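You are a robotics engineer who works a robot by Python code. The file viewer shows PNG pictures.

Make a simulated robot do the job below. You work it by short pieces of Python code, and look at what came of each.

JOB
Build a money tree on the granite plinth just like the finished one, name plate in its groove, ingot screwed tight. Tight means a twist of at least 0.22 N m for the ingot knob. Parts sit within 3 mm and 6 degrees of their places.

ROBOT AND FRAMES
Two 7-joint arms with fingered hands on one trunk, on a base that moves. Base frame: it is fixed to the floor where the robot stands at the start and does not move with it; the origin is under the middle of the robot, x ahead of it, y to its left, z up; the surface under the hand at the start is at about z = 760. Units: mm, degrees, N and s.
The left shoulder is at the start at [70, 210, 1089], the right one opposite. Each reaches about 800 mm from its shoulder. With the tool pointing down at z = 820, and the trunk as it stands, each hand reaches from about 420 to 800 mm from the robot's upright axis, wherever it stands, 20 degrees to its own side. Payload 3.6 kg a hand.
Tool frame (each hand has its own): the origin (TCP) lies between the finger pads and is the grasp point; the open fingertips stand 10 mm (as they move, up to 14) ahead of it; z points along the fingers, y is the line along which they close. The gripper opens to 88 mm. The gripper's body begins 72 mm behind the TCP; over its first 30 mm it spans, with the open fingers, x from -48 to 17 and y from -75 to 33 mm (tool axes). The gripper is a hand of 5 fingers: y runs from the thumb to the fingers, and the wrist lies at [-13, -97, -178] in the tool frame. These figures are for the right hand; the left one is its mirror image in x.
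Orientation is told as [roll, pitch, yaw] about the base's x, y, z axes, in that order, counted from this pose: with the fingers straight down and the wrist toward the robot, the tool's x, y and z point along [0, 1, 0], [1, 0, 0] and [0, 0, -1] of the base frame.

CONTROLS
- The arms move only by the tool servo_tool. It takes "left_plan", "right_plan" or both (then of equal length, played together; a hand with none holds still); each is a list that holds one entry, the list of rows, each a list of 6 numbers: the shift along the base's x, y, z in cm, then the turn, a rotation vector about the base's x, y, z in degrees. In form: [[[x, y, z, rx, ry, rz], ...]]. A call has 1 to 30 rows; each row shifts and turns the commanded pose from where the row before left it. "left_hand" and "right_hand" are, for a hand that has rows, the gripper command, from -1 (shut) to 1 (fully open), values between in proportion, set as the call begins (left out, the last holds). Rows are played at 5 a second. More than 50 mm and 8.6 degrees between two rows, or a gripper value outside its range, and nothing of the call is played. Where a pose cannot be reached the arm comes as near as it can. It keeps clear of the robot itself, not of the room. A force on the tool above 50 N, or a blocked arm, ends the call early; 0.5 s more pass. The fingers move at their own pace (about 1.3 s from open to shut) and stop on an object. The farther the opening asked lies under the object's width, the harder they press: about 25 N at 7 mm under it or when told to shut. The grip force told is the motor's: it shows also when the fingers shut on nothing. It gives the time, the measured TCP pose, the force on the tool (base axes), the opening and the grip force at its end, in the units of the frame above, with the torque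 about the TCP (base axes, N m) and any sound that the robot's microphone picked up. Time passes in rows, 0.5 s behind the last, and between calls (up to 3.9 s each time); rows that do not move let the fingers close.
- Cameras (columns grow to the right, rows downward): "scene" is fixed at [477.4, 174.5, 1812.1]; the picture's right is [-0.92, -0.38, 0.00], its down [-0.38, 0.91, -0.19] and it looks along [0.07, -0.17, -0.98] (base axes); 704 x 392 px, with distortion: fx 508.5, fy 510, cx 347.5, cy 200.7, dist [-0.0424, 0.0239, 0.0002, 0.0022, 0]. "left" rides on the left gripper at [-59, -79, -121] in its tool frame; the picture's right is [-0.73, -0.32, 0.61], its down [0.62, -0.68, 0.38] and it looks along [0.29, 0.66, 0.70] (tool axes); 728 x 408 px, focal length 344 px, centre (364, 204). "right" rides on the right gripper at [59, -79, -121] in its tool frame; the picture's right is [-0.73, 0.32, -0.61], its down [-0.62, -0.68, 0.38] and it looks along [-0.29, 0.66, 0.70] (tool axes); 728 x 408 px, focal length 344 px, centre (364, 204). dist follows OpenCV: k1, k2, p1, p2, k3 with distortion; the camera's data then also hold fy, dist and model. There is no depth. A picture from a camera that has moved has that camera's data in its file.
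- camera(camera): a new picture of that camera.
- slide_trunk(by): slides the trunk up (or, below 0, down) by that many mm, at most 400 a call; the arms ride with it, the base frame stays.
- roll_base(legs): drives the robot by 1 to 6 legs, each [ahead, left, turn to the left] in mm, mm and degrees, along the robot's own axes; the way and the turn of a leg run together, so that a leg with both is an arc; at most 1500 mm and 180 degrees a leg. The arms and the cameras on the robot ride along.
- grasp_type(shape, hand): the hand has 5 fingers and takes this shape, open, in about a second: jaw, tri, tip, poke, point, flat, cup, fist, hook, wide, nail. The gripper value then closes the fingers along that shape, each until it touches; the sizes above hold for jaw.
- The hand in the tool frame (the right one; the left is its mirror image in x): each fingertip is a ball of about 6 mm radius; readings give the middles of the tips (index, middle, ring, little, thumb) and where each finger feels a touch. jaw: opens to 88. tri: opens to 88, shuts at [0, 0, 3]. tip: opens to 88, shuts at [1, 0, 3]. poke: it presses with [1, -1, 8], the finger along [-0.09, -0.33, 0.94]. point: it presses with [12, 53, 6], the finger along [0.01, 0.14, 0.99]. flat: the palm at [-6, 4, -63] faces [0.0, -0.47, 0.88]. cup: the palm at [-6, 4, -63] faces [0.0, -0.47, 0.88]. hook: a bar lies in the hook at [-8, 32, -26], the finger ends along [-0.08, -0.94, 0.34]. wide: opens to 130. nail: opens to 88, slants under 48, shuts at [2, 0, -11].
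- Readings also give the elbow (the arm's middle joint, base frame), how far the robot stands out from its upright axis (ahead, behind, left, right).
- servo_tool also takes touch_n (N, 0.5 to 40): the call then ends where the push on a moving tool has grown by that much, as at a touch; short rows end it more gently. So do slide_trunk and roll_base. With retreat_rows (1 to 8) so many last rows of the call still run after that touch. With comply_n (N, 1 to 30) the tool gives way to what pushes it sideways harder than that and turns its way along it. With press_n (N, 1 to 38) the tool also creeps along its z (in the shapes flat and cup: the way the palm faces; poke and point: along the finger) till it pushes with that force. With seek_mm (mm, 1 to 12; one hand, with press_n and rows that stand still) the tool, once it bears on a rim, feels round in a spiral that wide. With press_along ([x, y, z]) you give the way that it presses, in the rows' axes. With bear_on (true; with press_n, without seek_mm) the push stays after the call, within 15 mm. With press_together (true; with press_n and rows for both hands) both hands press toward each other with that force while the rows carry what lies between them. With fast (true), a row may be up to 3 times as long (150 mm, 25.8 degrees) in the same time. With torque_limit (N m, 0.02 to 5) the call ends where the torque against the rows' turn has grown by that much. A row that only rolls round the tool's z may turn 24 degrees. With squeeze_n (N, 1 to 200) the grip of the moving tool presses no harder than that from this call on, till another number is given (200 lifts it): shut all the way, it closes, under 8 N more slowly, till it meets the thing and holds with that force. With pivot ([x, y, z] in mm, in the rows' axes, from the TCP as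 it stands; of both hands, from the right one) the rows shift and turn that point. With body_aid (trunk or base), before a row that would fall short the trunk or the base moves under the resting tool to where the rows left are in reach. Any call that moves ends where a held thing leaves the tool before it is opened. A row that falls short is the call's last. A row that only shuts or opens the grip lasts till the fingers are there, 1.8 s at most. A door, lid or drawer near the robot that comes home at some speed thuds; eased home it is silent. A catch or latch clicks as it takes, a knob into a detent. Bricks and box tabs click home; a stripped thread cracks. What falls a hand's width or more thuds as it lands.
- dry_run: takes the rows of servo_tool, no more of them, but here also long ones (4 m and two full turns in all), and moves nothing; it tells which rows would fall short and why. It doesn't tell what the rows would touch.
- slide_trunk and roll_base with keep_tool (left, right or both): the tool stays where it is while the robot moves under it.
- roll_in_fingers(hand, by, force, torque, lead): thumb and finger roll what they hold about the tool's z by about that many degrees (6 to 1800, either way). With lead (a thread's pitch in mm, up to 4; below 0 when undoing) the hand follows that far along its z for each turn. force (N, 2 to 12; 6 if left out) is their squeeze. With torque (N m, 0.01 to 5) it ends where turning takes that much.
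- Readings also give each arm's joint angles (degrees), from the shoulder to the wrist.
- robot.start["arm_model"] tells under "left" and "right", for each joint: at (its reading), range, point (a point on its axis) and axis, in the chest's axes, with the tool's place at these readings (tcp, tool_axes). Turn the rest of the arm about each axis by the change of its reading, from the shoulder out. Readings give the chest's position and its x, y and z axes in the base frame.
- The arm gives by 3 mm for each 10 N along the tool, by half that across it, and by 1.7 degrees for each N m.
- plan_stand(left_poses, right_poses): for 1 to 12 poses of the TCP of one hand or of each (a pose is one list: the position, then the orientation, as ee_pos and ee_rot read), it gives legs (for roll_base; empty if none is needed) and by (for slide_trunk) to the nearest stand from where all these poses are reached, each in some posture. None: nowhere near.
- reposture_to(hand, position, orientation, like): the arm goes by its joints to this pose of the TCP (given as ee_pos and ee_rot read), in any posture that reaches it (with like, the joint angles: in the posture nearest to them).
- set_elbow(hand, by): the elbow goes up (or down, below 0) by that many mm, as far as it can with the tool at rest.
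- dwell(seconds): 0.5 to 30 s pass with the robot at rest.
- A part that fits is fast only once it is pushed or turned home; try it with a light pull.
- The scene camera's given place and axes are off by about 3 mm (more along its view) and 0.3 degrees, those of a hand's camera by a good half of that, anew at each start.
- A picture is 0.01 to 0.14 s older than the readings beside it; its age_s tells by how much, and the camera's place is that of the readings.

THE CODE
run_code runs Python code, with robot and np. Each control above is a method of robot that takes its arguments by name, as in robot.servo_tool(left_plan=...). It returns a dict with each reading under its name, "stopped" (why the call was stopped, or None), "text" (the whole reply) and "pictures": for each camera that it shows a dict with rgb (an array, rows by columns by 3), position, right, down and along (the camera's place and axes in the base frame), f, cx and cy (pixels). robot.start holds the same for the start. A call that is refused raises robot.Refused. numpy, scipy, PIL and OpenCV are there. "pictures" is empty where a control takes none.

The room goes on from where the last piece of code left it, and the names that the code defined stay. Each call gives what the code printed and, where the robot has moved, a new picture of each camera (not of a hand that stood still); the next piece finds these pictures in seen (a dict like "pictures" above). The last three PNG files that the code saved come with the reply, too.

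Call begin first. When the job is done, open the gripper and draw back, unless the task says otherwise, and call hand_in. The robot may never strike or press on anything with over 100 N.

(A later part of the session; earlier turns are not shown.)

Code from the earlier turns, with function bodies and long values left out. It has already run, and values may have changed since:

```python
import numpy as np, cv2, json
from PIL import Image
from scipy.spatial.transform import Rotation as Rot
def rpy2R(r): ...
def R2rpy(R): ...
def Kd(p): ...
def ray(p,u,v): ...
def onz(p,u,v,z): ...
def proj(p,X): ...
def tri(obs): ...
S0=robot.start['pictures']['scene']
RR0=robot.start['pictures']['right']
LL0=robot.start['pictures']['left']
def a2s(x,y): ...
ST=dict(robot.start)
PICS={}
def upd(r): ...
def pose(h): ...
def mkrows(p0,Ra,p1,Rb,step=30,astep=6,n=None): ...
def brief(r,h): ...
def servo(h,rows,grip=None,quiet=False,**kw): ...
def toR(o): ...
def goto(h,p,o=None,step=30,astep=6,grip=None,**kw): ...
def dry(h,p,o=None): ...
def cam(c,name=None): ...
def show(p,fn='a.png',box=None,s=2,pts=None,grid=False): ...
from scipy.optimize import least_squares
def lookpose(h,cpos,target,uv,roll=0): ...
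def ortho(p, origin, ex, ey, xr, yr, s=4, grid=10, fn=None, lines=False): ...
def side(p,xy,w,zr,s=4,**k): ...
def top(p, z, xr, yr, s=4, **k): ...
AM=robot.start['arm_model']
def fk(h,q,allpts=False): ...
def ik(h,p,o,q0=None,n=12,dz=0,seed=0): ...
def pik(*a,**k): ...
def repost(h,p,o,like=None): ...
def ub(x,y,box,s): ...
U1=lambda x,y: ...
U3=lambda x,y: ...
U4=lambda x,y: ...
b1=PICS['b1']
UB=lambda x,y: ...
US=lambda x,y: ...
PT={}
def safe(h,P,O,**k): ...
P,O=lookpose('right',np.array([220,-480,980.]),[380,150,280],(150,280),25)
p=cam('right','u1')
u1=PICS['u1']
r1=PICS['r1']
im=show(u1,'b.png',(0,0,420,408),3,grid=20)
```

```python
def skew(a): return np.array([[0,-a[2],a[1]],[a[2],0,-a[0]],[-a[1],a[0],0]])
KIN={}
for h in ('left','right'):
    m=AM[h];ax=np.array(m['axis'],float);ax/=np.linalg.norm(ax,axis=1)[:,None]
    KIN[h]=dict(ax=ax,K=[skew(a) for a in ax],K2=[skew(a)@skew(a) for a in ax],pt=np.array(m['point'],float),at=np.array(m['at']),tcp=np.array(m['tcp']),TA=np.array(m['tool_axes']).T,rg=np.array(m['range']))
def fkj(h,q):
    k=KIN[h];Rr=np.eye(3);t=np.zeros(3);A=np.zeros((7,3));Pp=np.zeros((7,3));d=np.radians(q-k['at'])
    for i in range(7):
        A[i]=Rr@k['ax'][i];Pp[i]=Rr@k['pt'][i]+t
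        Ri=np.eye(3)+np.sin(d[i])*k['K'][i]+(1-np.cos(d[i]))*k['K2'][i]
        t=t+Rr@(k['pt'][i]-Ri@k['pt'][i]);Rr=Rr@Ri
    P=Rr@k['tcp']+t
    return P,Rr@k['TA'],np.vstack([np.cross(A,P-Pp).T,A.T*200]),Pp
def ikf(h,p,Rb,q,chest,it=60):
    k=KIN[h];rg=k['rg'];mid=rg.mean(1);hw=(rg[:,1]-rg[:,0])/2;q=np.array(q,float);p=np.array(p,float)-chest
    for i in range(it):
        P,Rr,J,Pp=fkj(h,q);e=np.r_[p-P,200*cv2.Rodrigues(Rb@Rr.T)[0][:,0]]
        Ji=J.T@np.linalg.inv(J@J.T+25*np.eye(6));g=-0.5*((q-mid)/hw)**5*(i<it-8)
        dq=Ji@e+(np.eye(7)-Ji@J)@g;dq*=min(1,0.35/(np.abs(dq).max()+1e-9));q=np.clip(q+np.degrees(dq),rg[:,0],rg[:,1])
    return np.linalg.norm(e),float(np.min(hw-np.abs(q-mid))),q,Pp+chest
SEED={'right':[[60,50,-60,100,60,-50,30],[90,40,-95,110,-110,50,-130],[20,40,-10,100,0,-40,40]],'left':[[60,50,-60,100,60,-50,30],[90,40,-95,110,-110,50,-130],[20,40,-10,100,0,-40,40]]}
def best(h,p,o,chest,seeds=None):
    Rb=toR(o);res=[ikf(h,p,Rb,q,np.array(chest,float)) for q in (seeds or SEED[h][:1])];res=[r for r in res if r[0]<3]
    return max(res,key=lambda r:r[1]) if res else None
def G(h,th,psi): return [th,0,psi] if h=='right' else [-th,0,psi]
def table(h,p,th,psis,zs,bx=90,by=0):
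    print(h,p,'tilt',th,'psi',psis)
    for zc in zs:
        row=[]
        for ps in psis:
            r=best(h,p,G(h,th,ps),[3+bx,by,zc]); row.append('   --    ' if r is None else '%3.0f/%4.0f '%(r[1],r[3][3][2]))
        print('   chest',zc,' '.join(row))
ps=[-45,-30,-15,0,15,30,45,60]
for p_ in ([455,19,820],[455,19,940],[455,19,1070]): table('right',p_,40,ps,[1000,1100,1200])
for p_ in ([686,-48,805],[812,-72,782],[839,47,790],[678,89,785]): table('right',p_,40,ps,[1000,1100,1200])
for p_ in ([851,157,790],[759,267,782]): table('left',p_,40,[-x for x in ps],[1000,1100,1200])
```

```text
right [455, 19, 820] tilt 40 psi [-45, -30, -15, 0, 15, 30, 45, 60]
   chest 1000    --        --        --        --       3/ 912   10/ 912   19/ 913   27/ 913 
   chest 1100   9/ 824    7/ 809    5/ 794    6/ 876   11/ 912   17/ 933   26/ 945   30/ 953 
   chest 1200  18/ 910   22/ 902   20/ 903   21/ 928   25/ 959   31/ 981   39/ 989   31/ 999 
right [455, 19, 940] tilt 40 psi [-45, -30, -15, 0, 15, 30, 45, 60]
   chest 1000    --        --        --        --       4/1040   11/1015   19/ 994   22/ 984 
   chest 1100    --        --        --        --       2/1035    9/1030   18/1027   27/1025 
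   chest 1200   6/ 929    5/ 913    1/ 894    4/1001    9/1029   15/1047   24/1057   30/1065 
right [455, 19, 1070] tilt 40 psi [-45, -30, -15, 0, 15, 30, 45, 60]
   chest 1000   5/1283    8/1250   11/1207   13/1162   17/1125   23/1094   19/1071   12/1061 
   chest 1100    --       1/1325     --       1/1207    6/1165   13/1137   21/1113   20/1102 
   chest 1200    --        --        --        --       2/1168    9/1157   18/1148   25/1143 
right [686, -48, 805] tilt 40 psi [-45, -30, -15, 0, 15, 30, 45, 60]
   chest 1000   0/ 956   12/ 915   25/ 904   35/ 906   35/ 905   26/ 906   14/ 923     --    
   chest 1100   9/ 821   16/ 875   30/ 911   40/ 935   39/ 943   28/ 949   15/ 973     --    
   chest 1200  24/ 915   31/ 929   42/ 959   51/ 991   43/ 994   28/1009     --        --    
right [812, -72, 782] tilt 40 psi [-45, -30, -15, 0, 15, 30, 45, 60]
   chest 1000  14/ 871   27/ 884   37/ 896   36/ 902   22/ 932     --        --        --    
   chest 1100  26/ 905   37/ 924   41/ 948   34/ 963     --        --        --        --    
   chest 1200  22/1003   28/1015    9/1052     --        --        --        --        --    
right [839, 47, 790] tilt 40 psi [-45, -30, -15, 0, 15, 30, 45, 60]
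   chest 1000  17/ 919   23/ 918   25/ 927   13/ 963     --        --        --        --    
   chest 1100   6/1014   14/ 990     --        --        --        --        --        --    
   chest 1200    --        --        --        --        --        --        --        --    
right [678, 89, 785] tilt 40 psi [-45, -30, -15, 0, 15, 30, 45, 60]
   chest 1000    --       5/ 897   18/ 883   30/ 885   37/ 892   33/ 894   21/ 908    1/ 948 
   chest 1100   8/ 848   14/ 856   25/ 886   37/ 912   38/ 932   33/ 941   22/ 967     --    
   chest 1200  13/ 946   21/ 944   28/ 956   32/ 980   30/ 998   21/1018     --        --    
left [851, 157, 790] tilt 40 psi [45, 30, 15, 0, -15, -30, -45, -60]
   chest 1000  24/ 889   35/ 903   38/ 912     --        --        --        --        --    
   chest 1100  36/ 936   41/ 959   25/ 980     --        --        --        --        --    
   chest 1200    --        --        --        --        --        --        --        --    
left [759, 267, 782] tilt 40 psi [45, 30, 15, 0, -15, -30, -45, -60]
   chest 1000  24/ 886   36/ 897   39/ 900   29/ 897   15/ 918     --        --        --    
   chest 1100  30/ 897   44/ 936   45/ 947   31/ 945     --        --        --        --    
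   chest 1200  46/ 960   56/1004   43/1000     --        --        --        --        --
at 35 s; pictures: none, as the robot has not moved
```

```python
safe('right',[430,-250,1000],G('right',40,30))
r=upd(robot.roll_base(legs=[[90,-8,0]],touch_n=15)); print(r['text'])
```

```text
right pos [429.0, -246.7, 1000.7] rot [40.1, 0.1, 30.3] F [-0.2, -0.9, -0.1] T [0.0, -0.02, -0.01] open 22.9 grip 0.2 stop None
  q [70.4, 82.1, -61.2, 110.5, 128.3, -62.0, 5.1] elbow [137.0, -507.2, 1079.4]
clock: 40.2
left_ee_pos: [616.7, 253.4, 1045.0]
left_ee_rot: [0.0, 0.1, 0.0]
left_wrist_force: [0.0, -0.1, -0.2]
left_wrist_torque: [-0.02, 0.0, 0.01]
left_opening: 87.7
left_finger_force: 0.1
left_shape: jaw
left_fingertips: [[-4.7, 49.2, 2.0], [8.8, 49.9, 3.1], [22.8, 50.0, 0.3], [36.1, 48.3, -16.0], [-0.3, -49.0, 1.2]]
left_joint angles: [106.7, 62.8, -85.2, 110.8, 76.6, -80.9, 48.7]
left_elbow: [316.9, 461.9, 1140.1]
right_ee_pos: [519.0, -252.7, 999.5]
right_ee_rot: [40.1, 0.1, 30.3]
right_wrist_force: [-0.3, -0.5, 0.6]
right_wrist_torque: [-0.01, 0.02, 0.0]
right_opening: 22.9
right_finger_force: 0.0
right_shape: jaw
right_fingertips: [[5.7, 15.5, 2.0], [-9.2, 16.7, 3.0], [-23.1, 16.8, 0.9], [-35.0, 19.0, -9.7], [0.4, -18.2, 1.8]]
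right_joint angles: [70.4, 82.2, -61.2, 110.6, 128.4, -61.9, 5.0]
right_elbow: [224.7, -518.3, 1078.5]
trunk travel left (down, up): [-625.0, 315.0]
robot x, y, heading: [88.1, -7.2, -0.1]
stands out: [591.0, 267.0, 537.0, 576.0]
chest position: [90.8, -6.3, 1088.9]
chest axes: [[1.0, 0.0001, -0.0022], [-0.0001, 1.0, 0.0], [0.0022, 0.0, 1.0]]
at 40 s; pictures: scene, right, left
```

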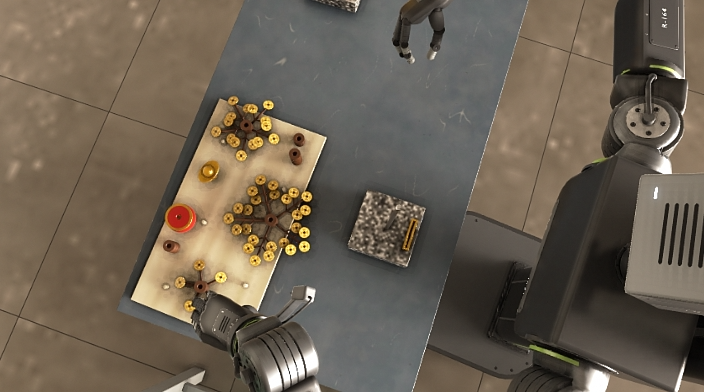

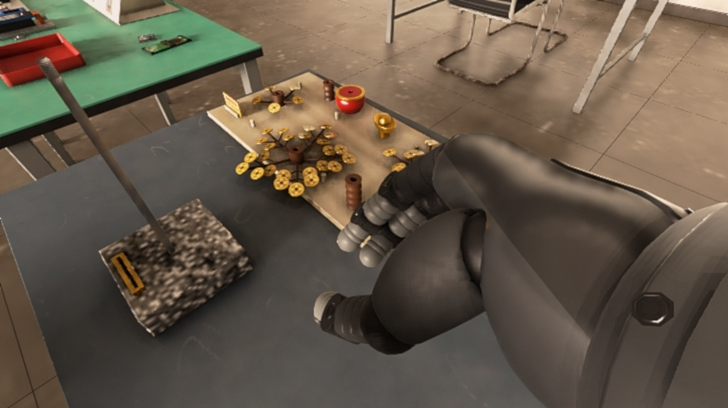

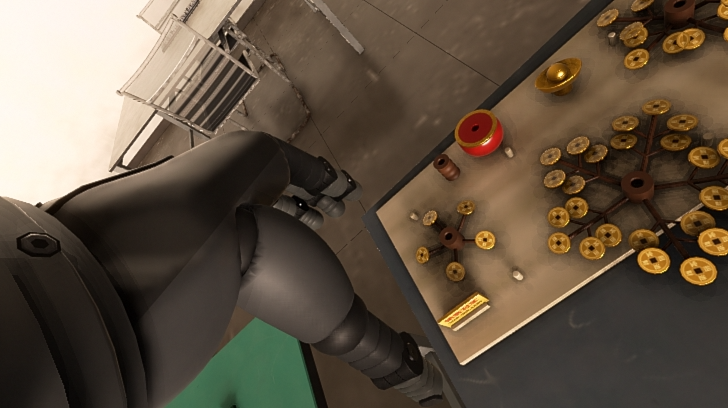

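```python
CAL=[('right',RR0,0),('left',LL0,0),('right',b1,0),('right',PICS['sh_jaw'],0),('right',r1,0),('right',seen['right'],1),('left',seen['left'],1),('scene',S0,0),('scene',seen['scene'],0)]
def calview(h,P,O):
    safe(h,P,O); robot.dwell(seconds=0.5); p=cam(h); CAL.append((h,p,1)); return p
ims=[]
ims.append(calview('right',[570,-110,960],G('right',40,45))['rgb'])
ims.append(calview('right',[660,-80,920],G('right',40,5))['rgb'])
ims.append(calview('right',[730,-20,900],G('right',30,-15))['rgb'])
ims.append(calview('right',[700,-130,930],G('right',20,-10))['rgb'])
safe('right',[560,-200,980],G('right',40,25))
ims.append(calview('left',[700,230,930],G('left',35,15))['rgb'])
ims.append(calview('left',[760,190,900],G('left',35,25))['rgb'])
ims.append(calview('left',[640,240,940],G('left',40,-15))['rgb'])
ims.append(calview('left',[540,200,1000],G('left',45,-45))['rgb'])
Image.fromarray(np.vstack([np.hstack(ims[i:i+2]) for i in range(0,8,2)])).save('a.png')
```

```text
right pos [569.8, -114.9, 959.6] rot [40.0, -0.1, 45.0] F [-0.6, -0.6, 0.0] T [-0.02, 0.02, 0.01] open 22.9 grip 0.0 stop None
  q [72.1, 53.2, -66.1, 100.0, 117.4, -62.2, 6.7] elbow [359.7, -447.7, 1039.2]
right pos [661.0, -75.8, 920.5] rot [39.9, 0.0, 4.9] F [-0.1, 0.2, -0.1] T [0.01, 0.01, 0.02] open 22.9 grip 0.0 stop None
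  q [75.7, 48.5, -78.3, 104.0, 70.2, -41.5, 68.0] elbow [378.6, -428.9, 1039.7]
right pos [727.2, -21.7, 900.1] rot [30.1, 0.2, -14.6] F [-0.4, -0.4, 0.6] T [-0.01, -0.02, -0.01] open 22.9 grip 0.1 stop None
  q [78.4, 27.6, -80.7, 89.6, 46.1, -60.5, 93.9] elbow [438.5, -334.5, 1035.0]
right pos [699.7, -130.2, 929.8] rot [20.0, -0.4, -10.3] F [-0.4, 0.0, -1.3] T [-0.01, 0.05, -0.02] open 22.9 grip 0.1 stop None
  q [85.3, 43.6, -82.3, 99.8, 57.9, -64.6, 78.4] elbow [404.2, -407.5, 1068.3]
right pos [559.9, -198.4, 980.9] rot [39.9, 0.1, 24.9] F [0.1, 0.4, 0.4] T [-0.03, 0.0, -0.03] open 22.9 grip 0.0 stop None
  q [72.9, 72.6, -66.9, 110.9, 115.4, -53.0, 18.4] elbow [273.8, -502.0, 1071.8]
left pos [699.0, 230.4, 929.8] rot [-35.1, -0.2, 14.8] F [0.9, 0.2, -1.7] T [0.0, 0.02, 0.0] open 87.7 grip 0.1 stop None
  q [85.5, 63.3, -88.2, 99.9, 71.0, -40.8, 71.5] elbow [321.4, 465.4, 1080.3]
left pos [760.4, 189.3, 901.1] rot [-35.1, 0.0, 25.0] F [-0.3, 0.8, 0.1] T [-0.03, 0.02, 0.02] open 87.7 grip 0.0 stop None
  q [84.7, 49.0, -90.4, 89.1, 55.8, -44.1, 91.7] elbow [383.0, 413.3, 1066.3]
left pos [641.6, 239.9, 939.9] rot [-39.7, 0.0, -14.6] F [-0.7, 0.7, 0.9] T [0.01, -0.01, -0.01] open 87.7 grip 0.0 stop None
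  q [79.7, 68.3, -79.9, 93.0, 118.9, -47.7, 10.8] elbow [296.4, 475.6, 1067.5]
left pos [541.2, 199.6, 999.1] rot [-45.0, 0.1, -45.2] F [-0.6, 0.5, -0.1] T [-0.03, 0.01, 0.0] open 87.7 grip 0.1 stop None
  q [80.9, 68.2, -73.6, 97.8, 136.5, -70.5, -5.6] elbow [300.2, 476.1, 1076.4]
at 60 s; pictures: scene, right, left, a.png
```

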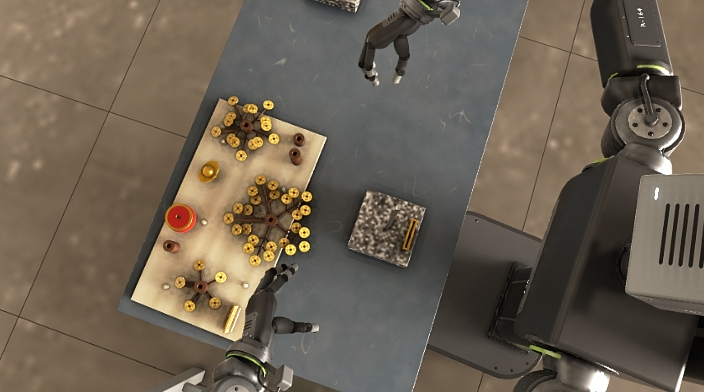

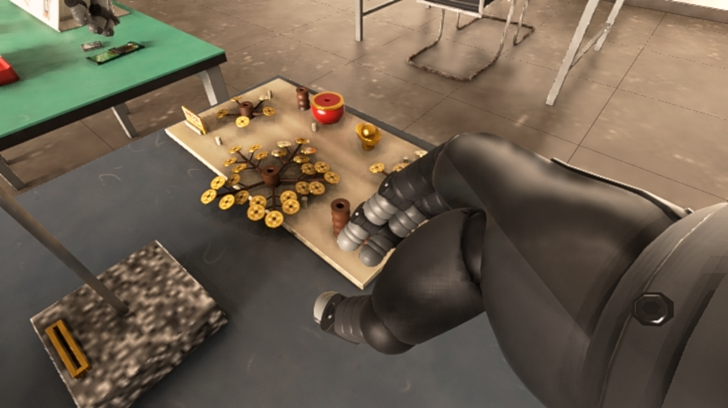

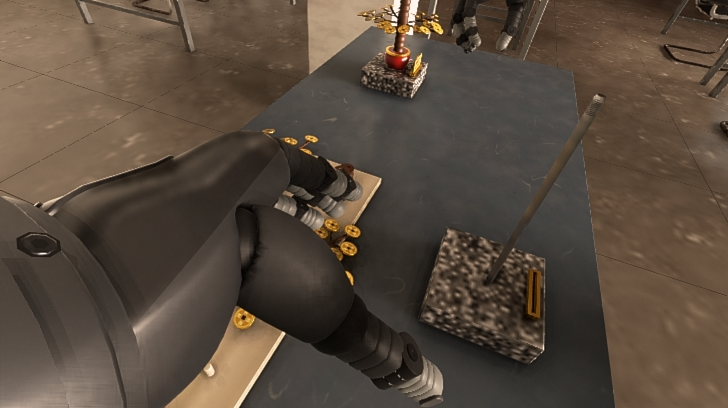

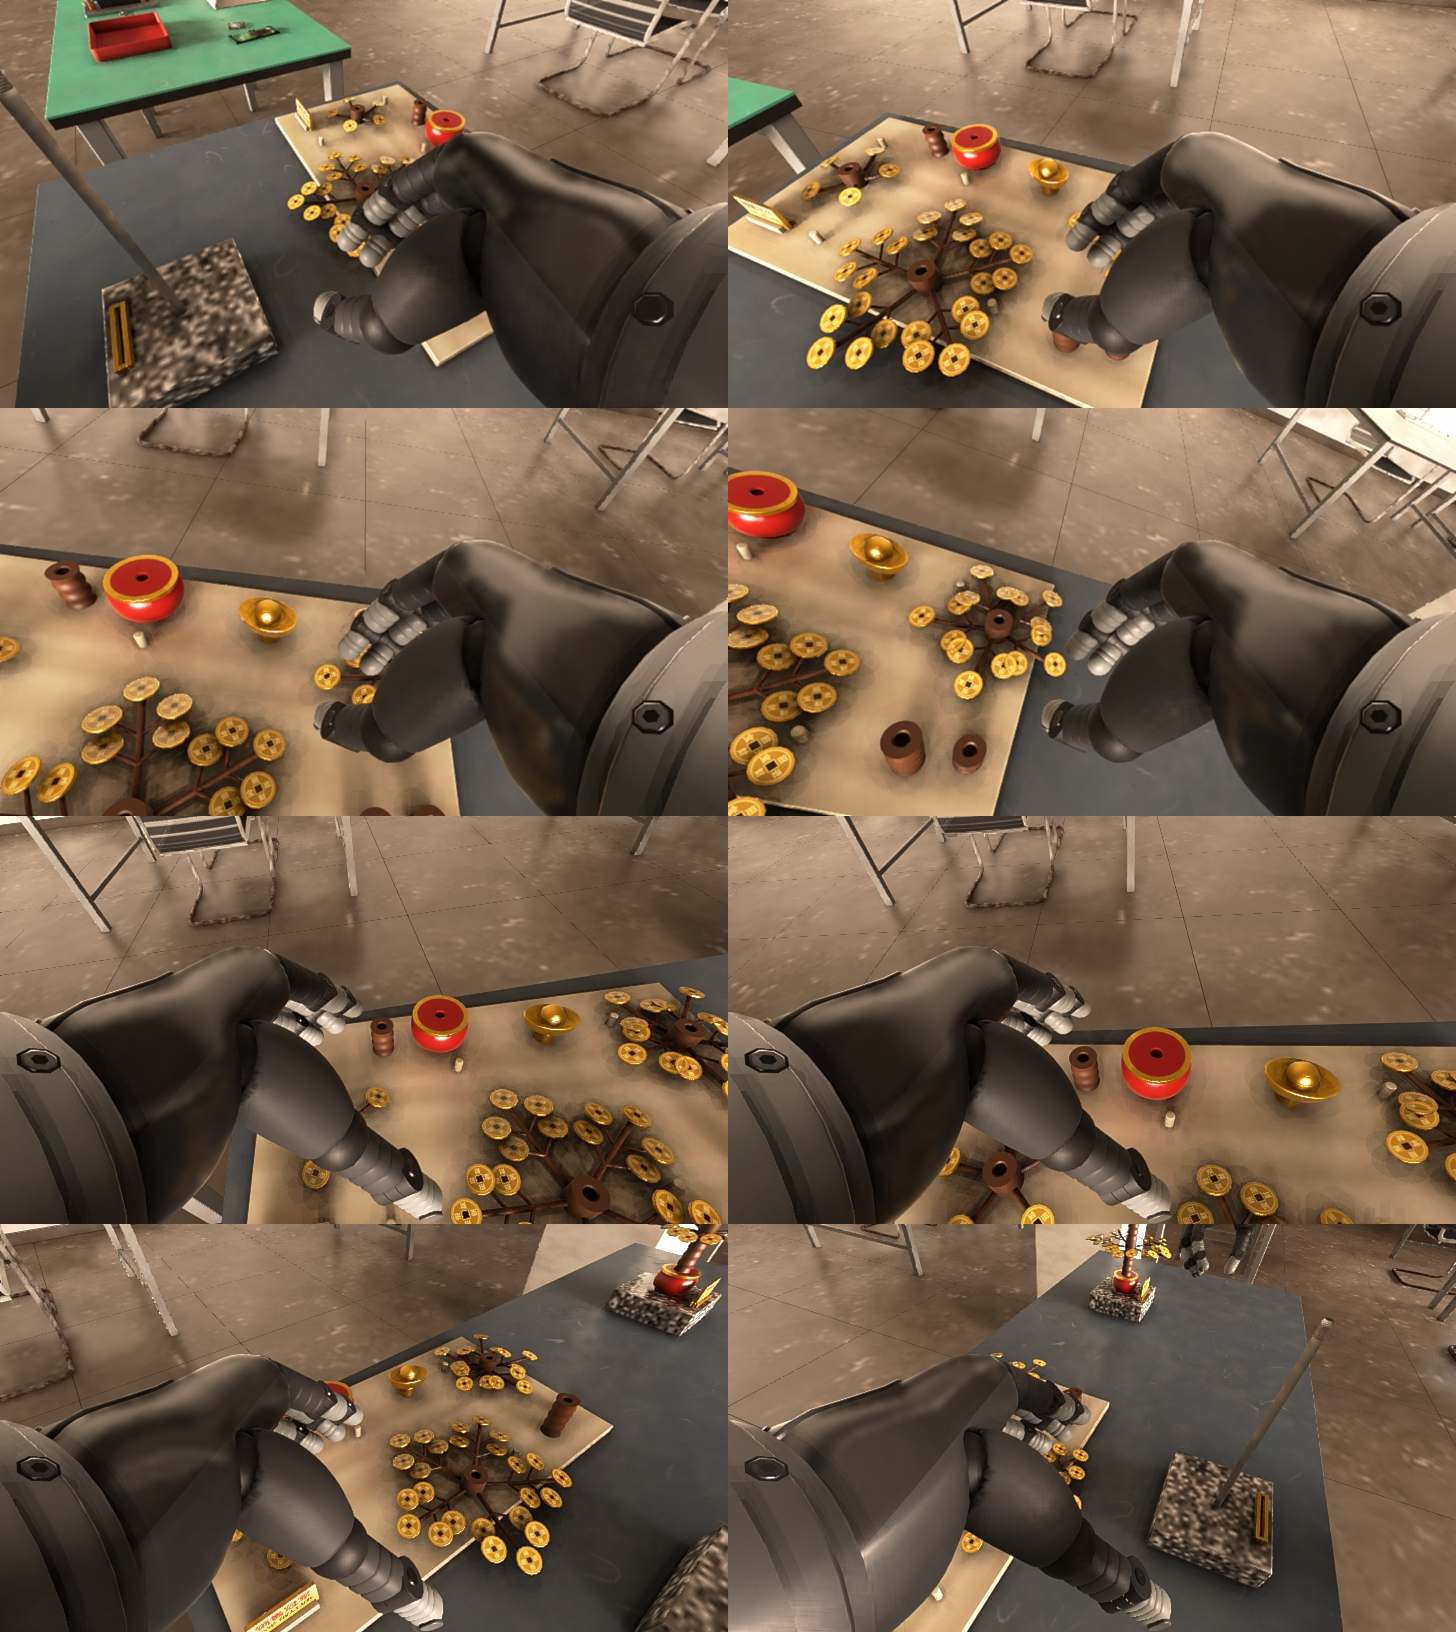

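```python
def settle(t=0.5): return upd(robot.dwell(seconds=t))
def blob(p,uv,rpx,search=None,ch=0):
    g=p['rgb'][...,ch].astype('f4');search=search or rpx+3;W=int(search+2*rpx+2);u0,v0=int(round(uv[0])),int(round(uv[1]))
    if u0-W<0 or v0-W<0 or u0+W>=g.shape[1] or v0+W>=g.shape[0]: return None
    s=4;w=cv2.resize(g[v0-W:v0+W+1,u0-W:u0+W+1],None,fx=s,fy=s,interpolation=cv2.INTER_CUBIC)
    yy,xx=np.mgrid[:w.shape[0],:w.shape[1]];X=(xx+.5)/s-.5+u0-W;Y=(yy+.5)/s-.5+v0-W
    dg=cv2.GaussianBlur(w,(0,0),0.55*rpx*s)-cv2.GaussianBlur(w,(0,0),1.1*rpx*s)
    dg[np.hypot(X-uv[0],Y-uv[1])>search]=1e9;iy,ix=np.unravel_index(np.argmin(dg),dg.shape)
    D=np.hypot(X-X[iy,ix],Y-Y[iy,ix]);lo=w[D<0.5*rpx+.3].min();hi=np.percentile(w[(D>1.3*rpx+.5)&(D<1.9*rpx+1)],40)
    if hi-lo<12 or lo>0.75*hi: return None
    n,lab=cv2.connectedComponents((w<(lo+hi)/2).astype('u1'))
    if lab[iy,ix]==0: return None
    m=lab==lab[iy,ix];a=m.sum()/s/s
    if a>np.pi*(1.5*rpx+.7)**2 or a<0.15*np.pi*rpx**2: return None
    return np.array([X[m].mean(),Y[m].mean()])
coins={'B0':(642,479),'B1':(828,546),'B2':(817,746),'B3':(620,801),'B4':(514,633),'b0':(692,500),'b1':(609,524),'b2':(775,529),'b3':(822,600),'b4':(817,689),'b5':(762,759),'b6':(674,783),'b7':(593,752),'b8':(547,678),'b9':(553,593),
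'M0':(532,161),'M1':(673,178),'M2':(696,314),'M3':(565,382),'M4':(464,286),'S0':(397,819),'S1':(483,869),'S2':(460,971),'S3':(358,983),'S4':(320,888)}
X0={k:PT[k].copy() for k in ('sp4','sp2','big','mid','pot','sp3','small')};RAD={k:4.3 for k in X0}
for k,v in coins.items(): X0[k]=onz(S0,*a2s(*v),783); RAD[k]=2.0
def corr(p,d):
    M=np.array([p['right'],p['down'],p['along']]).T;U,_,Vt=np.linalg.svd(M);M=U@Vt;q=dict(p);M2=M@cv2.Rodrigues(np.radians(d[3:6]))[0]
    q['position']=np.array(p['position'])+M@d[:3];q['right'],q['down'],q['along']=M2.T;return q
DC={c:np.zeros(6) for c in('right','left','scene')}
def detect(smm):
    ob=[]
    for i,(c,p,g) in enumerate(CAL):
        q=corr(p,DC[c])
        for k,X in X0.items():
            dep=(X-q['position'])@q['along']
            if dep<80: continue
            sc=q['f']/dep;uv=blob(p,proj(q,X),max(1.0,RAD[k]*sc*0.85),max(2,smm*sc))
            if uv is not None: ob.append((i,k,uv))
    return ob
def ba(ob):
    ks=list(X0);cs=list(DC);n=len(CAL)
    x0=np.r_[np.concatenate([DC[c] for c in cs]),np.concatenate([X0[k] for k in ks]),np.zeros(6*n)]
    byi={i:[(ks.index(k),uv) for j,k,uv in ob if j==i] for i in range(n)};Xp=np.array([X0[k] for k in ks])
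    def f(x,only=False):
        Xs=x[18:18+3*len(ks)].reshape(-1,3);E=x[18+3*len(ks):].reshape(-1,6);res=[]
        for i,(c,p,g) in enumerate(CAL):
            if not byi[i]: continue
            q=corr(p,x[6*cs.index(c):][:6]+E[i]);res.append((np.atleast_2d(proj(q,Xs[[a for a,_ in byi[i]]]))-np.array([b for _,b in byi[i]])).ravel())
        res=np.concatenate(res)
        if only: return res.reshape(-1,2)
        res=res/0.35;res=np.sign(res)*np.sqrt(4*np.log1p(res**2/4))
        return np.r_[res,x[:6]/[2,2,2,.25,.25,.25],x[6:12]/[2,2,2,.25,.25,.25],x[12:18]/[3,3,6,.3,.3,.3],(E/[.5,.5,.5,.1,.1,.1]).ravel(),(Xs-Xp).ravel()/30]
    s=least_squares(f,x0,max_nfev=25);x=s.x
    for j,c in enumerate(cs): DC[c]=x[6*j:6*j+6]
    for j,k in enumerate(ks): X0[k]=x[18+3*j:][:3]
    return np.linalg.norm(f(x,True),axis=1),x[18+3*len(ks):].reshape(-1,6)
for smm in (7,5,3):
    ob=detect(smm);e,E=ba(ob);print(len(ob),np.percentile(e,[50,75,90]),DC)
for k in X0: print(k,X0[k],sum(1 for o,ee in zip(ob,e) if o[1]==k and ee<1))
print(E)
```

```text
313 [0.1  0.17 0.69] {'right': array([ 1.71, -0.12, -0.33, -0.06,  0.09,  0.07]), 'left': array([ 1.07, -0.22, -0.57, -0.12, -0.03, -0.03]), 'scene': array([ 0.74, -0.91,  0.21,  0.03,  0.19, -0.27])}
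316 [0.1  0.16 0.35] {'right': array([ 1.92, -0.53, -0.24, -0.09,  0.08,  0.04]), 'left': array([ 0.89, -0.31, -0.48, -0.13, -0.  , -0.08]), 'scene': array([ 0.86, -0.64,  0.37,  0.06,  0.17, -0.32])}
311 [0.1  0.16 0.33] {'right': array([ 1.93, -0.47, -0.28, -0.07,  0.07,  0.04]), 'left': array([ 0.78, -0.03, -0.48, -0.1 , -0.01, -0.1 ]), 'scene': array([ 0.66, -0.75,  0.02,  0.04,  0.19, -0.31])}
sp4 [684.09 -51.04 818.6 ] 9
sp2 [695.61 -91.16 790.11] 6
big [678.14  88.4  792.72] 12
mid [809.96 -74.03 792.56] 8
pot [848.82 157.2  804.93] 13
sp3 [841.13 216.92 805.2 ] 12
small [751.75 265.44 793.09] 9
B0 [733.82  20.25 787.13] 13
B1 [630.94  14.94 787.11] 10
B2 [594.16 111.09 787.17] 9
B3 [674.28 175.64 787.23] 9
B4 [760.57 119.62 787.18] 12
b0 [705.4   20.31 786.14] 14
b1 [739.69  47.97 786.16] 13
b2 [659.09  17.92 786.08] 12
b3 [622.28  41.98 786.12] 11
b4 [605.75  85.19 786.12] 9
b5 [617.17 127.65 786.15] 9
b6 [653.24 156.68 786.23] 8
b7 [697.1  159.04 786.31] 9
b8 [735.93 133.73 786.35] 8
b9 [751.64  92.74 786.29] 10
M0 [ 863.84 -116.73  778.81] 2
M1 [ 787.67 -135.49  786.86] 8
M2 [744.93 -71.09 787.02] 7
M3 [792.99 -10.74 787.15] 14
M4 [865.3  -37.84 787.04] 7
S0 [774.61 227.78 787.27] 9
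S1 [723.58 232.93 787.2 ] 9
S2 [712.55 283.01 787.29] 9
S3 [757.89 309.03 785.54] 4
S4 [795.04 274.44 788.39] 5
[[ 0.12 -0.18  0.3   0.06  0.07  0.01]
 [ 0.08  0.52  0.04 -0.17  0.02 -0.05]
 [ 0.12 -0.49  0.01 -0.02  0.05  0.04]
 [-0.15  0.11 -0.37 -0.04 -0.15  0.01]
 [ 0.06 -0.02 -0.14 -0.06  0.15  0.06]
 [-0.04 -0.15  0.12  0.03  0.02  0.05]
 [ 0.02 -0.36  0.21  0.05 -0.03 -0.01]
 [ 0.01 -0.01 -0.    0.    0.01 -0.02]
 [ 0.01 -0.01  0.    0.    0.01 -0.02]
 [-0.07  0.57 -0.1  -0.08  0.02  0.08]
 [-0.46 -0.05  0.22  0.01 -0.07  0.01]
 [ 0.53  0.13 -0.29  0.04 -0.06 -0.16]
 [ 0.01  0.04  0.24  0.05 -0.03 -0.08]
 [ 0.1   0.31  0.13 -0.    0.04  0.07]
 [ 0.24 -0.28  0.    0.05  0.04 -0.02]
 [-0.31 -0.28 -0.14  0.06 -0.05 -0.01]
 [-0.09  0.09 -0.29 -0.   -0.02  0.02]]
at 60 s; pictures: none, as the robot has not moved
```

```python
CV=[corr(p,DC[c]+E[i]) for i,(c,p,g) in enumerate(CAL)]
def ccam(c,name=None,wait=True):
    if wait: settle()
    p=corr(cam(c),DC[c])
    if name: PICS[name]=p
    return p
def gam(im,g=0.6): return (255*(im/255.)**g).astype('u1')
def save(im,fn): Image.fromarray(im).save(fn)
ROD=np.array([455.,19.])
vs=[4,5,9,16]
save(np.vstack([np.hstack([gam(side(CV[i],ROD,15,(995,1040),10,grid=5)) for i in vs]),np.hstack([gam(side(CV[i],ROD,15,(785,830),10,grid=5)) for i in vs])]),'a.png')
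for i in vs: d=ROD-CV[i]['position'][:2];d/=np.linalg.norm(d);print(i,'ex',d[1],-d[0],CV[i]['position'])
save(np.hstack([gam(top(CV[i],797,(385,530),(-55,95),4)) for i in (9,16)]),'b.png')
```

```text
4 ex 0.9965960168125877 -0.08244015570875926 [ 431.77 -261.85 1013.61]
5 ex 0.9992872153479447 0.037749983339736545 [ 467.95 -323.78 1131.44]
9 ex 0.9305629146680541 0.3661320278867938 [ 538.62 -193.53 1090.71]
16 ex -0.9759571523574563 0.21796246640723402 [ 514.66  286.15 1126.65]
at 60 s; pictures: a.png, b.png
```

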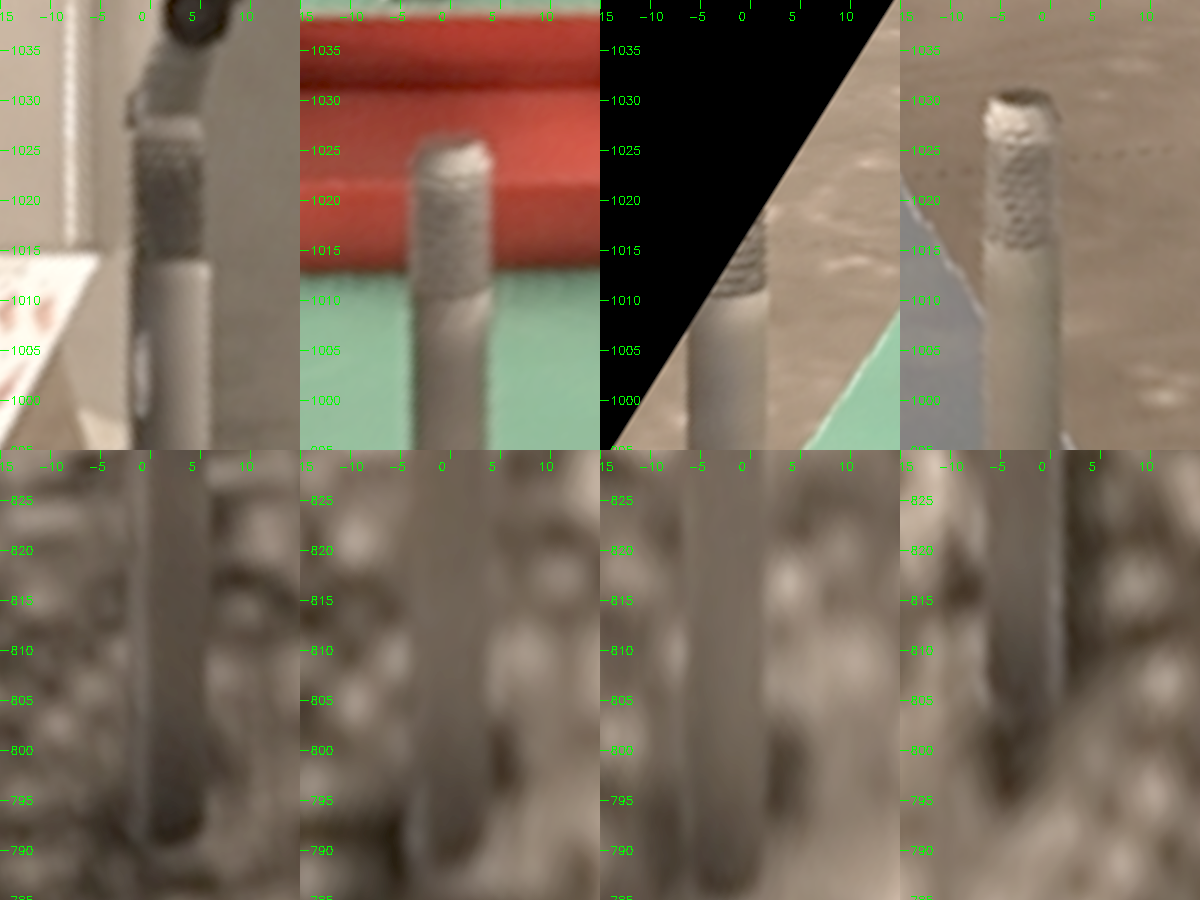

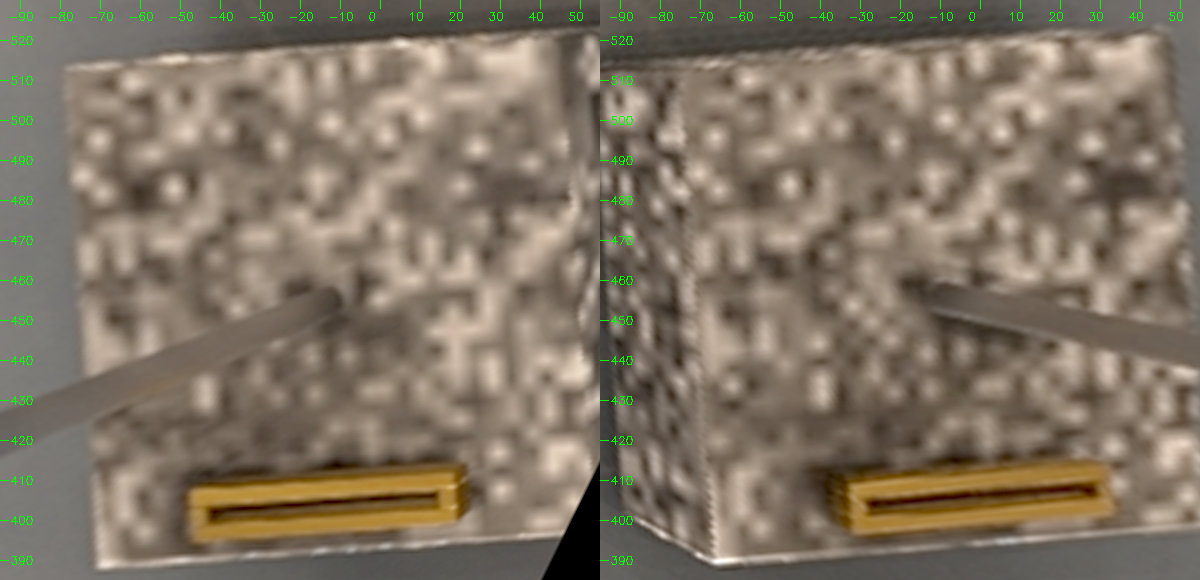

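```python
ROD=np.array([455.9,10.8])
settle()
safe('left',[580,230,1000],[-20,-30,-50]); settle()
safe('right',[620,-90,1000],G('right',40,60)); settle()
lp=ccam('left'); print(lp['position'],proj(lp,[620,-90,1000]))
```

```text
left pos [579.0, 229.1, 1000.6] rot [-20.3, -29.9, -49.7] F [0.2, 1.0, -0.3] T [-0.02, -0.06, 0.05] open 87.7 grip 0.0 stop None
  q [68.2, 77.5, -64.1, 103.0, 143.6, -49.1, -44.4] elbow [247.4, 498.1, 1068.7]
right pos [618.5, -88.9, 998.5] rot [40.3, -0.4, 60.0] F [0.3, 0.6, -0.4] T [-0.01, 0.0, 0.0] open 22.9 grip 0.1 stop None
  q [85.8, 36.0, -75.0, 71.9, 130.7, -78.0, -12.2] elbow [421.6, -374.4, 1078.6]
[ 479.1   324.65 1077.04] [472.44  92.29]
at 66 s; pictures: scene, right, left
```

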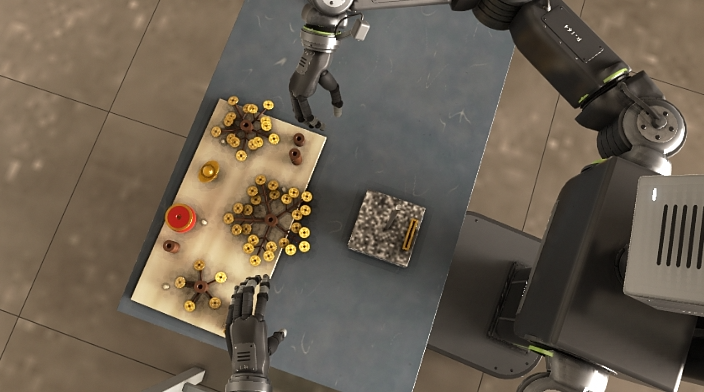

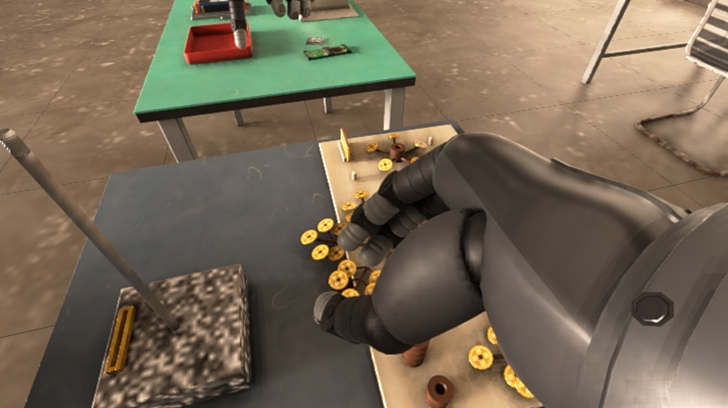

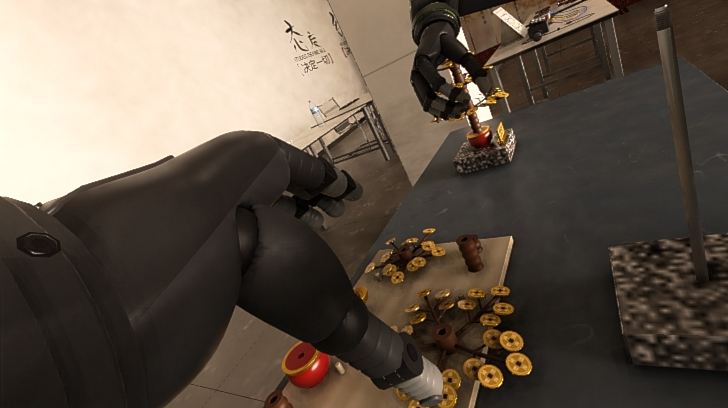

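```python
for uv in [(300,90),(340,90),(260,80)]:
    o,r_=ray(lp,*uv); print(uv,o+r_*330,r_)
o,r_=ray(lp,320,95); Pq=o+r_*330
for ps in (60,75,90): print(ps,best('right',Pq,G('right',40,ps),ST['chest position'],[ST['right_joint angles']]))
```

```text
(300, 90) [ 703.33   82.76 1087.48] [ 0.68 -0.73  0.03]
(340, 90) [ 678.75   61.94 1071.78] [ 0.6  -0.8  -0.02]
(260, 80) [ 721.2   102.77 1109.56] [ 0.73 -0.67  0.1 ]
60 None
75 None
90 None
at 66 s; pictures: none, as the robot has not moved
```

```python
for p_,o_ in [([680,-100,1300],[0,-80,20]),([650,-60,1320],[0,-80,35]),([720,-100,1250],[0,-80,20])]:
    print(p_,proj(S0,p_),best('right',p_,o_,ST['chest position'],[ST['right_joint angles']]+SEED['right']))
    dry('right',p_,o_)
```

```text
[680, -100, 1300] [274.99  -4.88] (np.float64(2.7408903977723625e-13), 30.225479355400736, array([ 69.06,  29.11, -32.6 , 113.77,   7.08, -47.35,  46.24]), array([[ 160.3 , -149.  , 1088.9 ],
       [ 160.31, -217.  , 1088.9 ],
       [ 235.45, -261.74, 1060.32],
       [ 426.69, -352.57, 1013.97],
       [ 470.56, -301.6 , 1084.82],
       [ 503.91, -177.59, 1235.51],
       [ 549.92, -160.79, 1260.41]]))
every row is in reach
right fingertips at the last pose, as now bent (base frame): [[687.0, -95.0, 1317.0], [692.0, -108.0, 1318.0], [694.0, -122.0, 1319.0], [689.0, -138.0, 1323.0], [682.0, -102.0, 1284.0]]
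[650, -60, 1320] [282.5   25.17] (np.float64(1.9065862296939058e-13), 31.312929149371385, array([ 73.23,  30.34, -33.82, 112.69,  23.18, -38.96,  44.04]), array([[ 160.3 , -149.  , 1088.9 ],
       [ 160.31, -217.  , 1088.9 ],
       [ 236.39, -263.46, 1066.13],
       [ 428.73, -358.  , 1033.96],
       [ 470.53, -306.73, 1105.84],
       [ 499.99, -180.52, 1255.51],
       [ 540.08, -152.39, 1280.41]]))
every row is in reach
right fingertips at the last pose, as now bent (base frame): [[654.0, -55.0, 1337.0], [663.0, -66.0, 1338.0], [669.0, -79.0, 1339.0], [668.0, -95.0, 1343.0], [651.0, -63.0, 1304.0]]
[720, -100, 1250] [250.93   7.75] (np.float64(2.428351918216984e-13), 35.68820157038145, array([ 60.61,  25.38, -30.34, 108.31,   1.82, -37.55,  43.57]), array([[ 160.3 , -149.  , 1088.9 ],
       [ 160.31, -217.  , 1088.9 ],
       [ 232.83, -256.41, 1048.24],
       [ 419.91, -335.19,  972.33],
       [ 478.24, -289.94, 1036.3 ],
       [ 543.91, -177.59, 1185.51],
       [ 589.92, -160.79, 1210.41]]))
every row is in reach
right fingertips at the last pose, as now bent (base frame): [[726.0, -95.0, 1267.0], [731.0, -108.0, 1268.0], [734.0, -122.0, 1268.0], [728.0, -138.0, 1272.0], [721.0, -102.0, 1234.0]]
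at 66 s; pictures: scene
```

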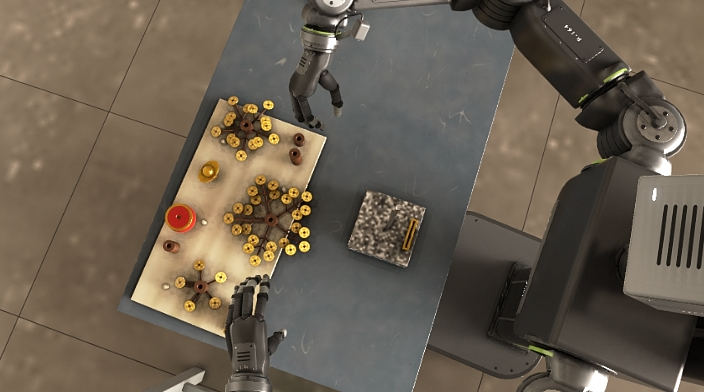

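```python
Pq=np.array([640,30,1340.]);y=S0['position']-Pq;y/=np.linalg.norm(y);z=np.array([.8,.55,0]);z-=y*(z@y);z/=np.linalg.norm(z);Rq=np.array([np.cross(y,z),y,z]).T
print(R2rpy(Rq))
safe('right',Pq,Rq);settle()
ims=[]
for sh in ['tri','tip']:
    upd(robot.grasp_type(shape=sh,hand='right')); servo('right',[[0]*6]*7,grip=-0.45); s=ccam('scene')
    p0,Ra=pose('right');print(ST['right_fingertips'])
    im=gam(ortho(s,p0,Ra[:,0],-Ra[:,2],(-70,50),(-20,130),6),0.55)
    for th in (25,35,45):
        t=np.radians(th);c0=np.array([70*6,130*6]);u=np.array([np.sin(t),-np.cos(t)]);w=np.array([-np.cos(t),-np.sin(t)])
        cv2.line(im,tuple(c0),tuple((c0+u*800).astype(int)),(255,0,0),1);cv2.line(im,tuple(c0),tuple((c0+w*800).astype(int)),(0,255,255),1)
    ims.append(im)
save(np.hstack(ims),'a.png')
```

```text
[-102.63  -65.26  138.37]
right pos [644.8, 29.1, 1341.0] rot [-102.6, -65.4, 138.1] F [0.2, -0.4, -0.5] T [0.03, -0.02, 0.01] open 22.9 grip 0.0 stop None
  q [75.0, 19.8, -40.3, 102.9, 14.3, -15.7, 24.6] elbow [448.8, -306.2, 1038.2]
right pos [644.8, 29.4, 1340.9] rot [-102.5, -65.4, 138.0] F [0.6, 0.6, -0.2] T [-0.01, -0.02, 0.01] open 24.2 grip 0.2 stop None
[[8.1, 17.3, 3.1], [-7.3, 18.1, 3.6], [-21.5, -6.4, -46.2], [-31.0, -6.7, -52.1], [0.3, -17.7, 2.3]]
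right pos [644.8, 29.1, 1341.1] rot [-102.5, -65.4, 138.0] F [-0.8, -0.2, -0.1] T [-0.01, 0.02, -0.01] open 25.1 grip 0.3 stop None
[[0.0, 18.2, 2.6], [-7.0, -2.8, -38.8], [-21.5, -6.4, -46.2], [-29.8, -6.0, -52.1], [-0.4, -18.8, 2.6]]
at 80 s; pictures: scene, right, a.png
```

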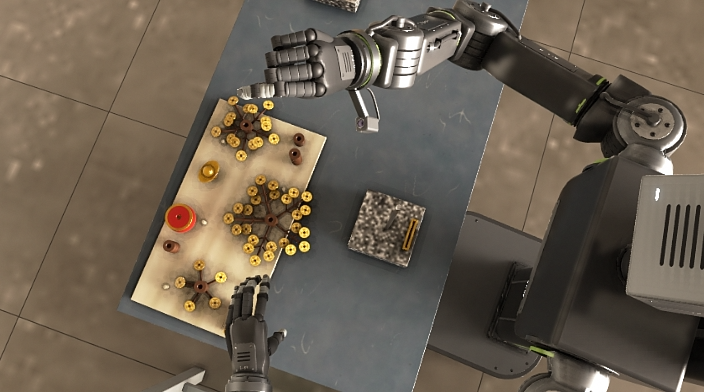

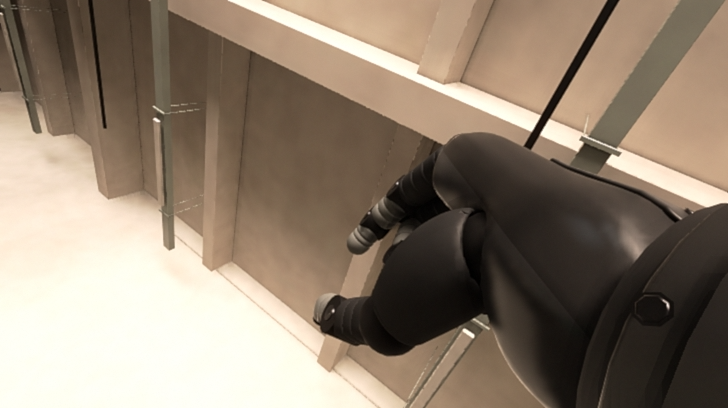

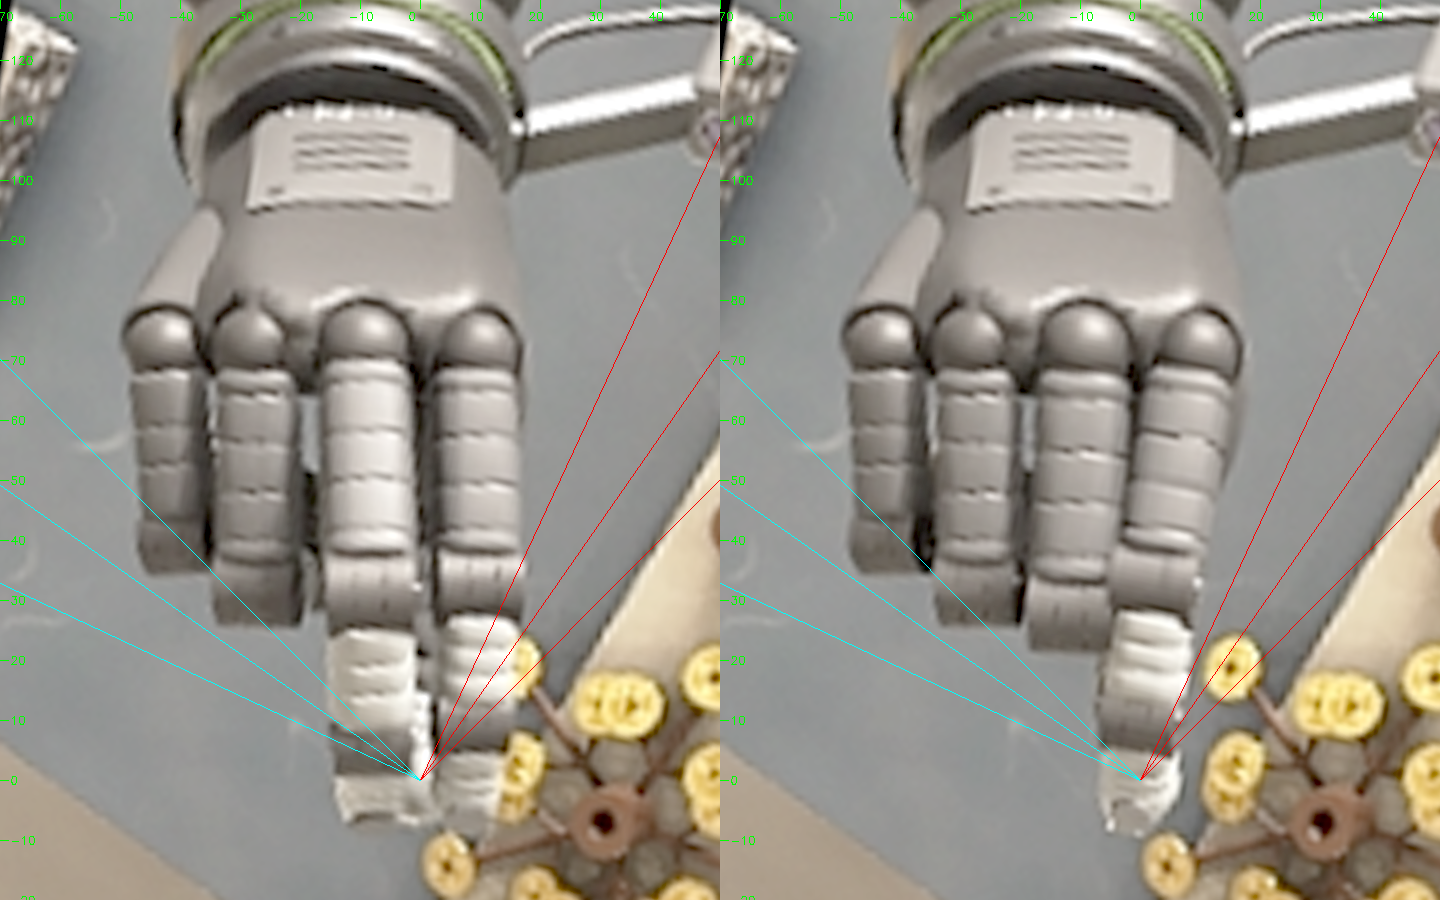

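```python
def go(h,P,O=None,step=30,astep=6,tol=0.5,check=True,tries=2,**k):
    P=np.array(P,float);p0,Ra=pose(h); Rb=Ra if O is None else toR(O)
    if check and (np.linalg.norm(P-p0)>25 or Rot.from_matrix(Rb@Ra.T).magnitude()>0.1):
        t=robot.dry_run(**{h+'_plan':[mkrows(p0,Ra,P,Rb,40,8)]})['text']
        if 'every row' not in t: print(t); raise RuntimeError('not in reach')
    r=goto(h,P,Rb,step,astep,quiet=True,**k)
    if r['stopped']: brief(r,h); print(r['text'][:300]); raise RuntimeError('stopped')
    r=settle()
    for i in range(tries):
        p0,Ra=pose(h)
        if np.linalg.norm(P-p0)<tol and np.degrees(Rot.from_matrix(Rb@Ra.T).magnitude())<max(0.35,tol*.5): break
        servo(h,mkrows(p0,Ra,P,Rb,10,3),quiet=True); r=settle()
    brief(r,h); return r
def gv(mm): return mm/44-1
def qinfo(h): print('  q',ST[h+'_joint angles'],'elbow',ST[h+'_elbow'],'chest',ST['chest position'])
settle()
go('right',[640,-120,1120],[20,-30,35],tol=3)
go('right',[560,-190,1000],G('right',30,35),tol=3);qinfo('right')
upd(robot.grasp_type(shape='tri',hand='left'))
go('left',[700,260,950],G('left',30,10),tol=3,grip=gv(38));qinfo('left')
def gp(h,xy,z,th,psi,hoff=1.4,yoff=0.5):
    # TCP pose for a vertical axis at xy
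    Rr=rpy2R(G(h,th,psi));hz=Rr[:,2].copy();hz[2]=0;hz/=np.linalg.norm(hz)
    return np.array([xy[0],xy[1],z])-hz*hoff-Rr[:,1]*yoff,G(h,th,psi)
P,O=gp('left',X0['sp3'],798,30,32)
go('left',P+[0,0,45],O);qinfo('left');print(ST['left_fingertips'])
p=ccam('left');show(p,'a.png',(280,150,560,408),4,pts=proj(p,[X0['sp3'],X0['pot']]));
```

```text
right pos [639.5, -122.6, 1120.1] rot [20.0, -30.0, 35.3] F [0.1, -0.4, -0.3] T [0.03, -0.01, -0.03] open 25.1 grip 0.1 stop None
right pos [559.1, -189.7, 1001.2] rot [29.9, 0.2, 34.8] F [-0.2, 0.0, -0.7] T [0.03, 0.03, -0.01] open 25.1 grip 0.1 stop None
  q [74.9, 66.2, -60.7, 109.0, 110.4, -65.4, 15.0] elbow [304.4, -487.1, 1070.0] chest [92.0, -7.1, 1092.9]
left pos [698.9, 260.6, 951.0] rot [-30.1, -0.2, 10.1] F [-0.7, 0.7, -0.3] T [0.01, 0.0, -0.01] open 38.5 grip 0.0 stop None
  q [86.1, 64.3, -83.5, 95.5, 81.1, -47.1, 54.0] elbow [317.2, 468.2, 1085.3] chest [92.4, -7.2, 1092.9]
left pos [839.6, 216.8, 843.5] rot [-30.0, -0.1, 31.9] F [0.3, 0.4, -0.9] T [0.01, -0.02, 0.0] open 38.8 grip 0.1 stop None
  q [79.2, 32.8, -88.2, 57.2, 58.7, -40.6, 80.2] elbow [425.1, 344.0, 1038.2] chest [92.0, -7.2, 1088.4]
[[-6.6, 25.4, 2.6], [8.0, 25.7, 3.2], [21.0, -5.8, -46.0], [31.4, -6.6, -52.3], [-0.7, -25.6, 2.2]]
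at 97 s; pictures: scene, right, left, a.png
```

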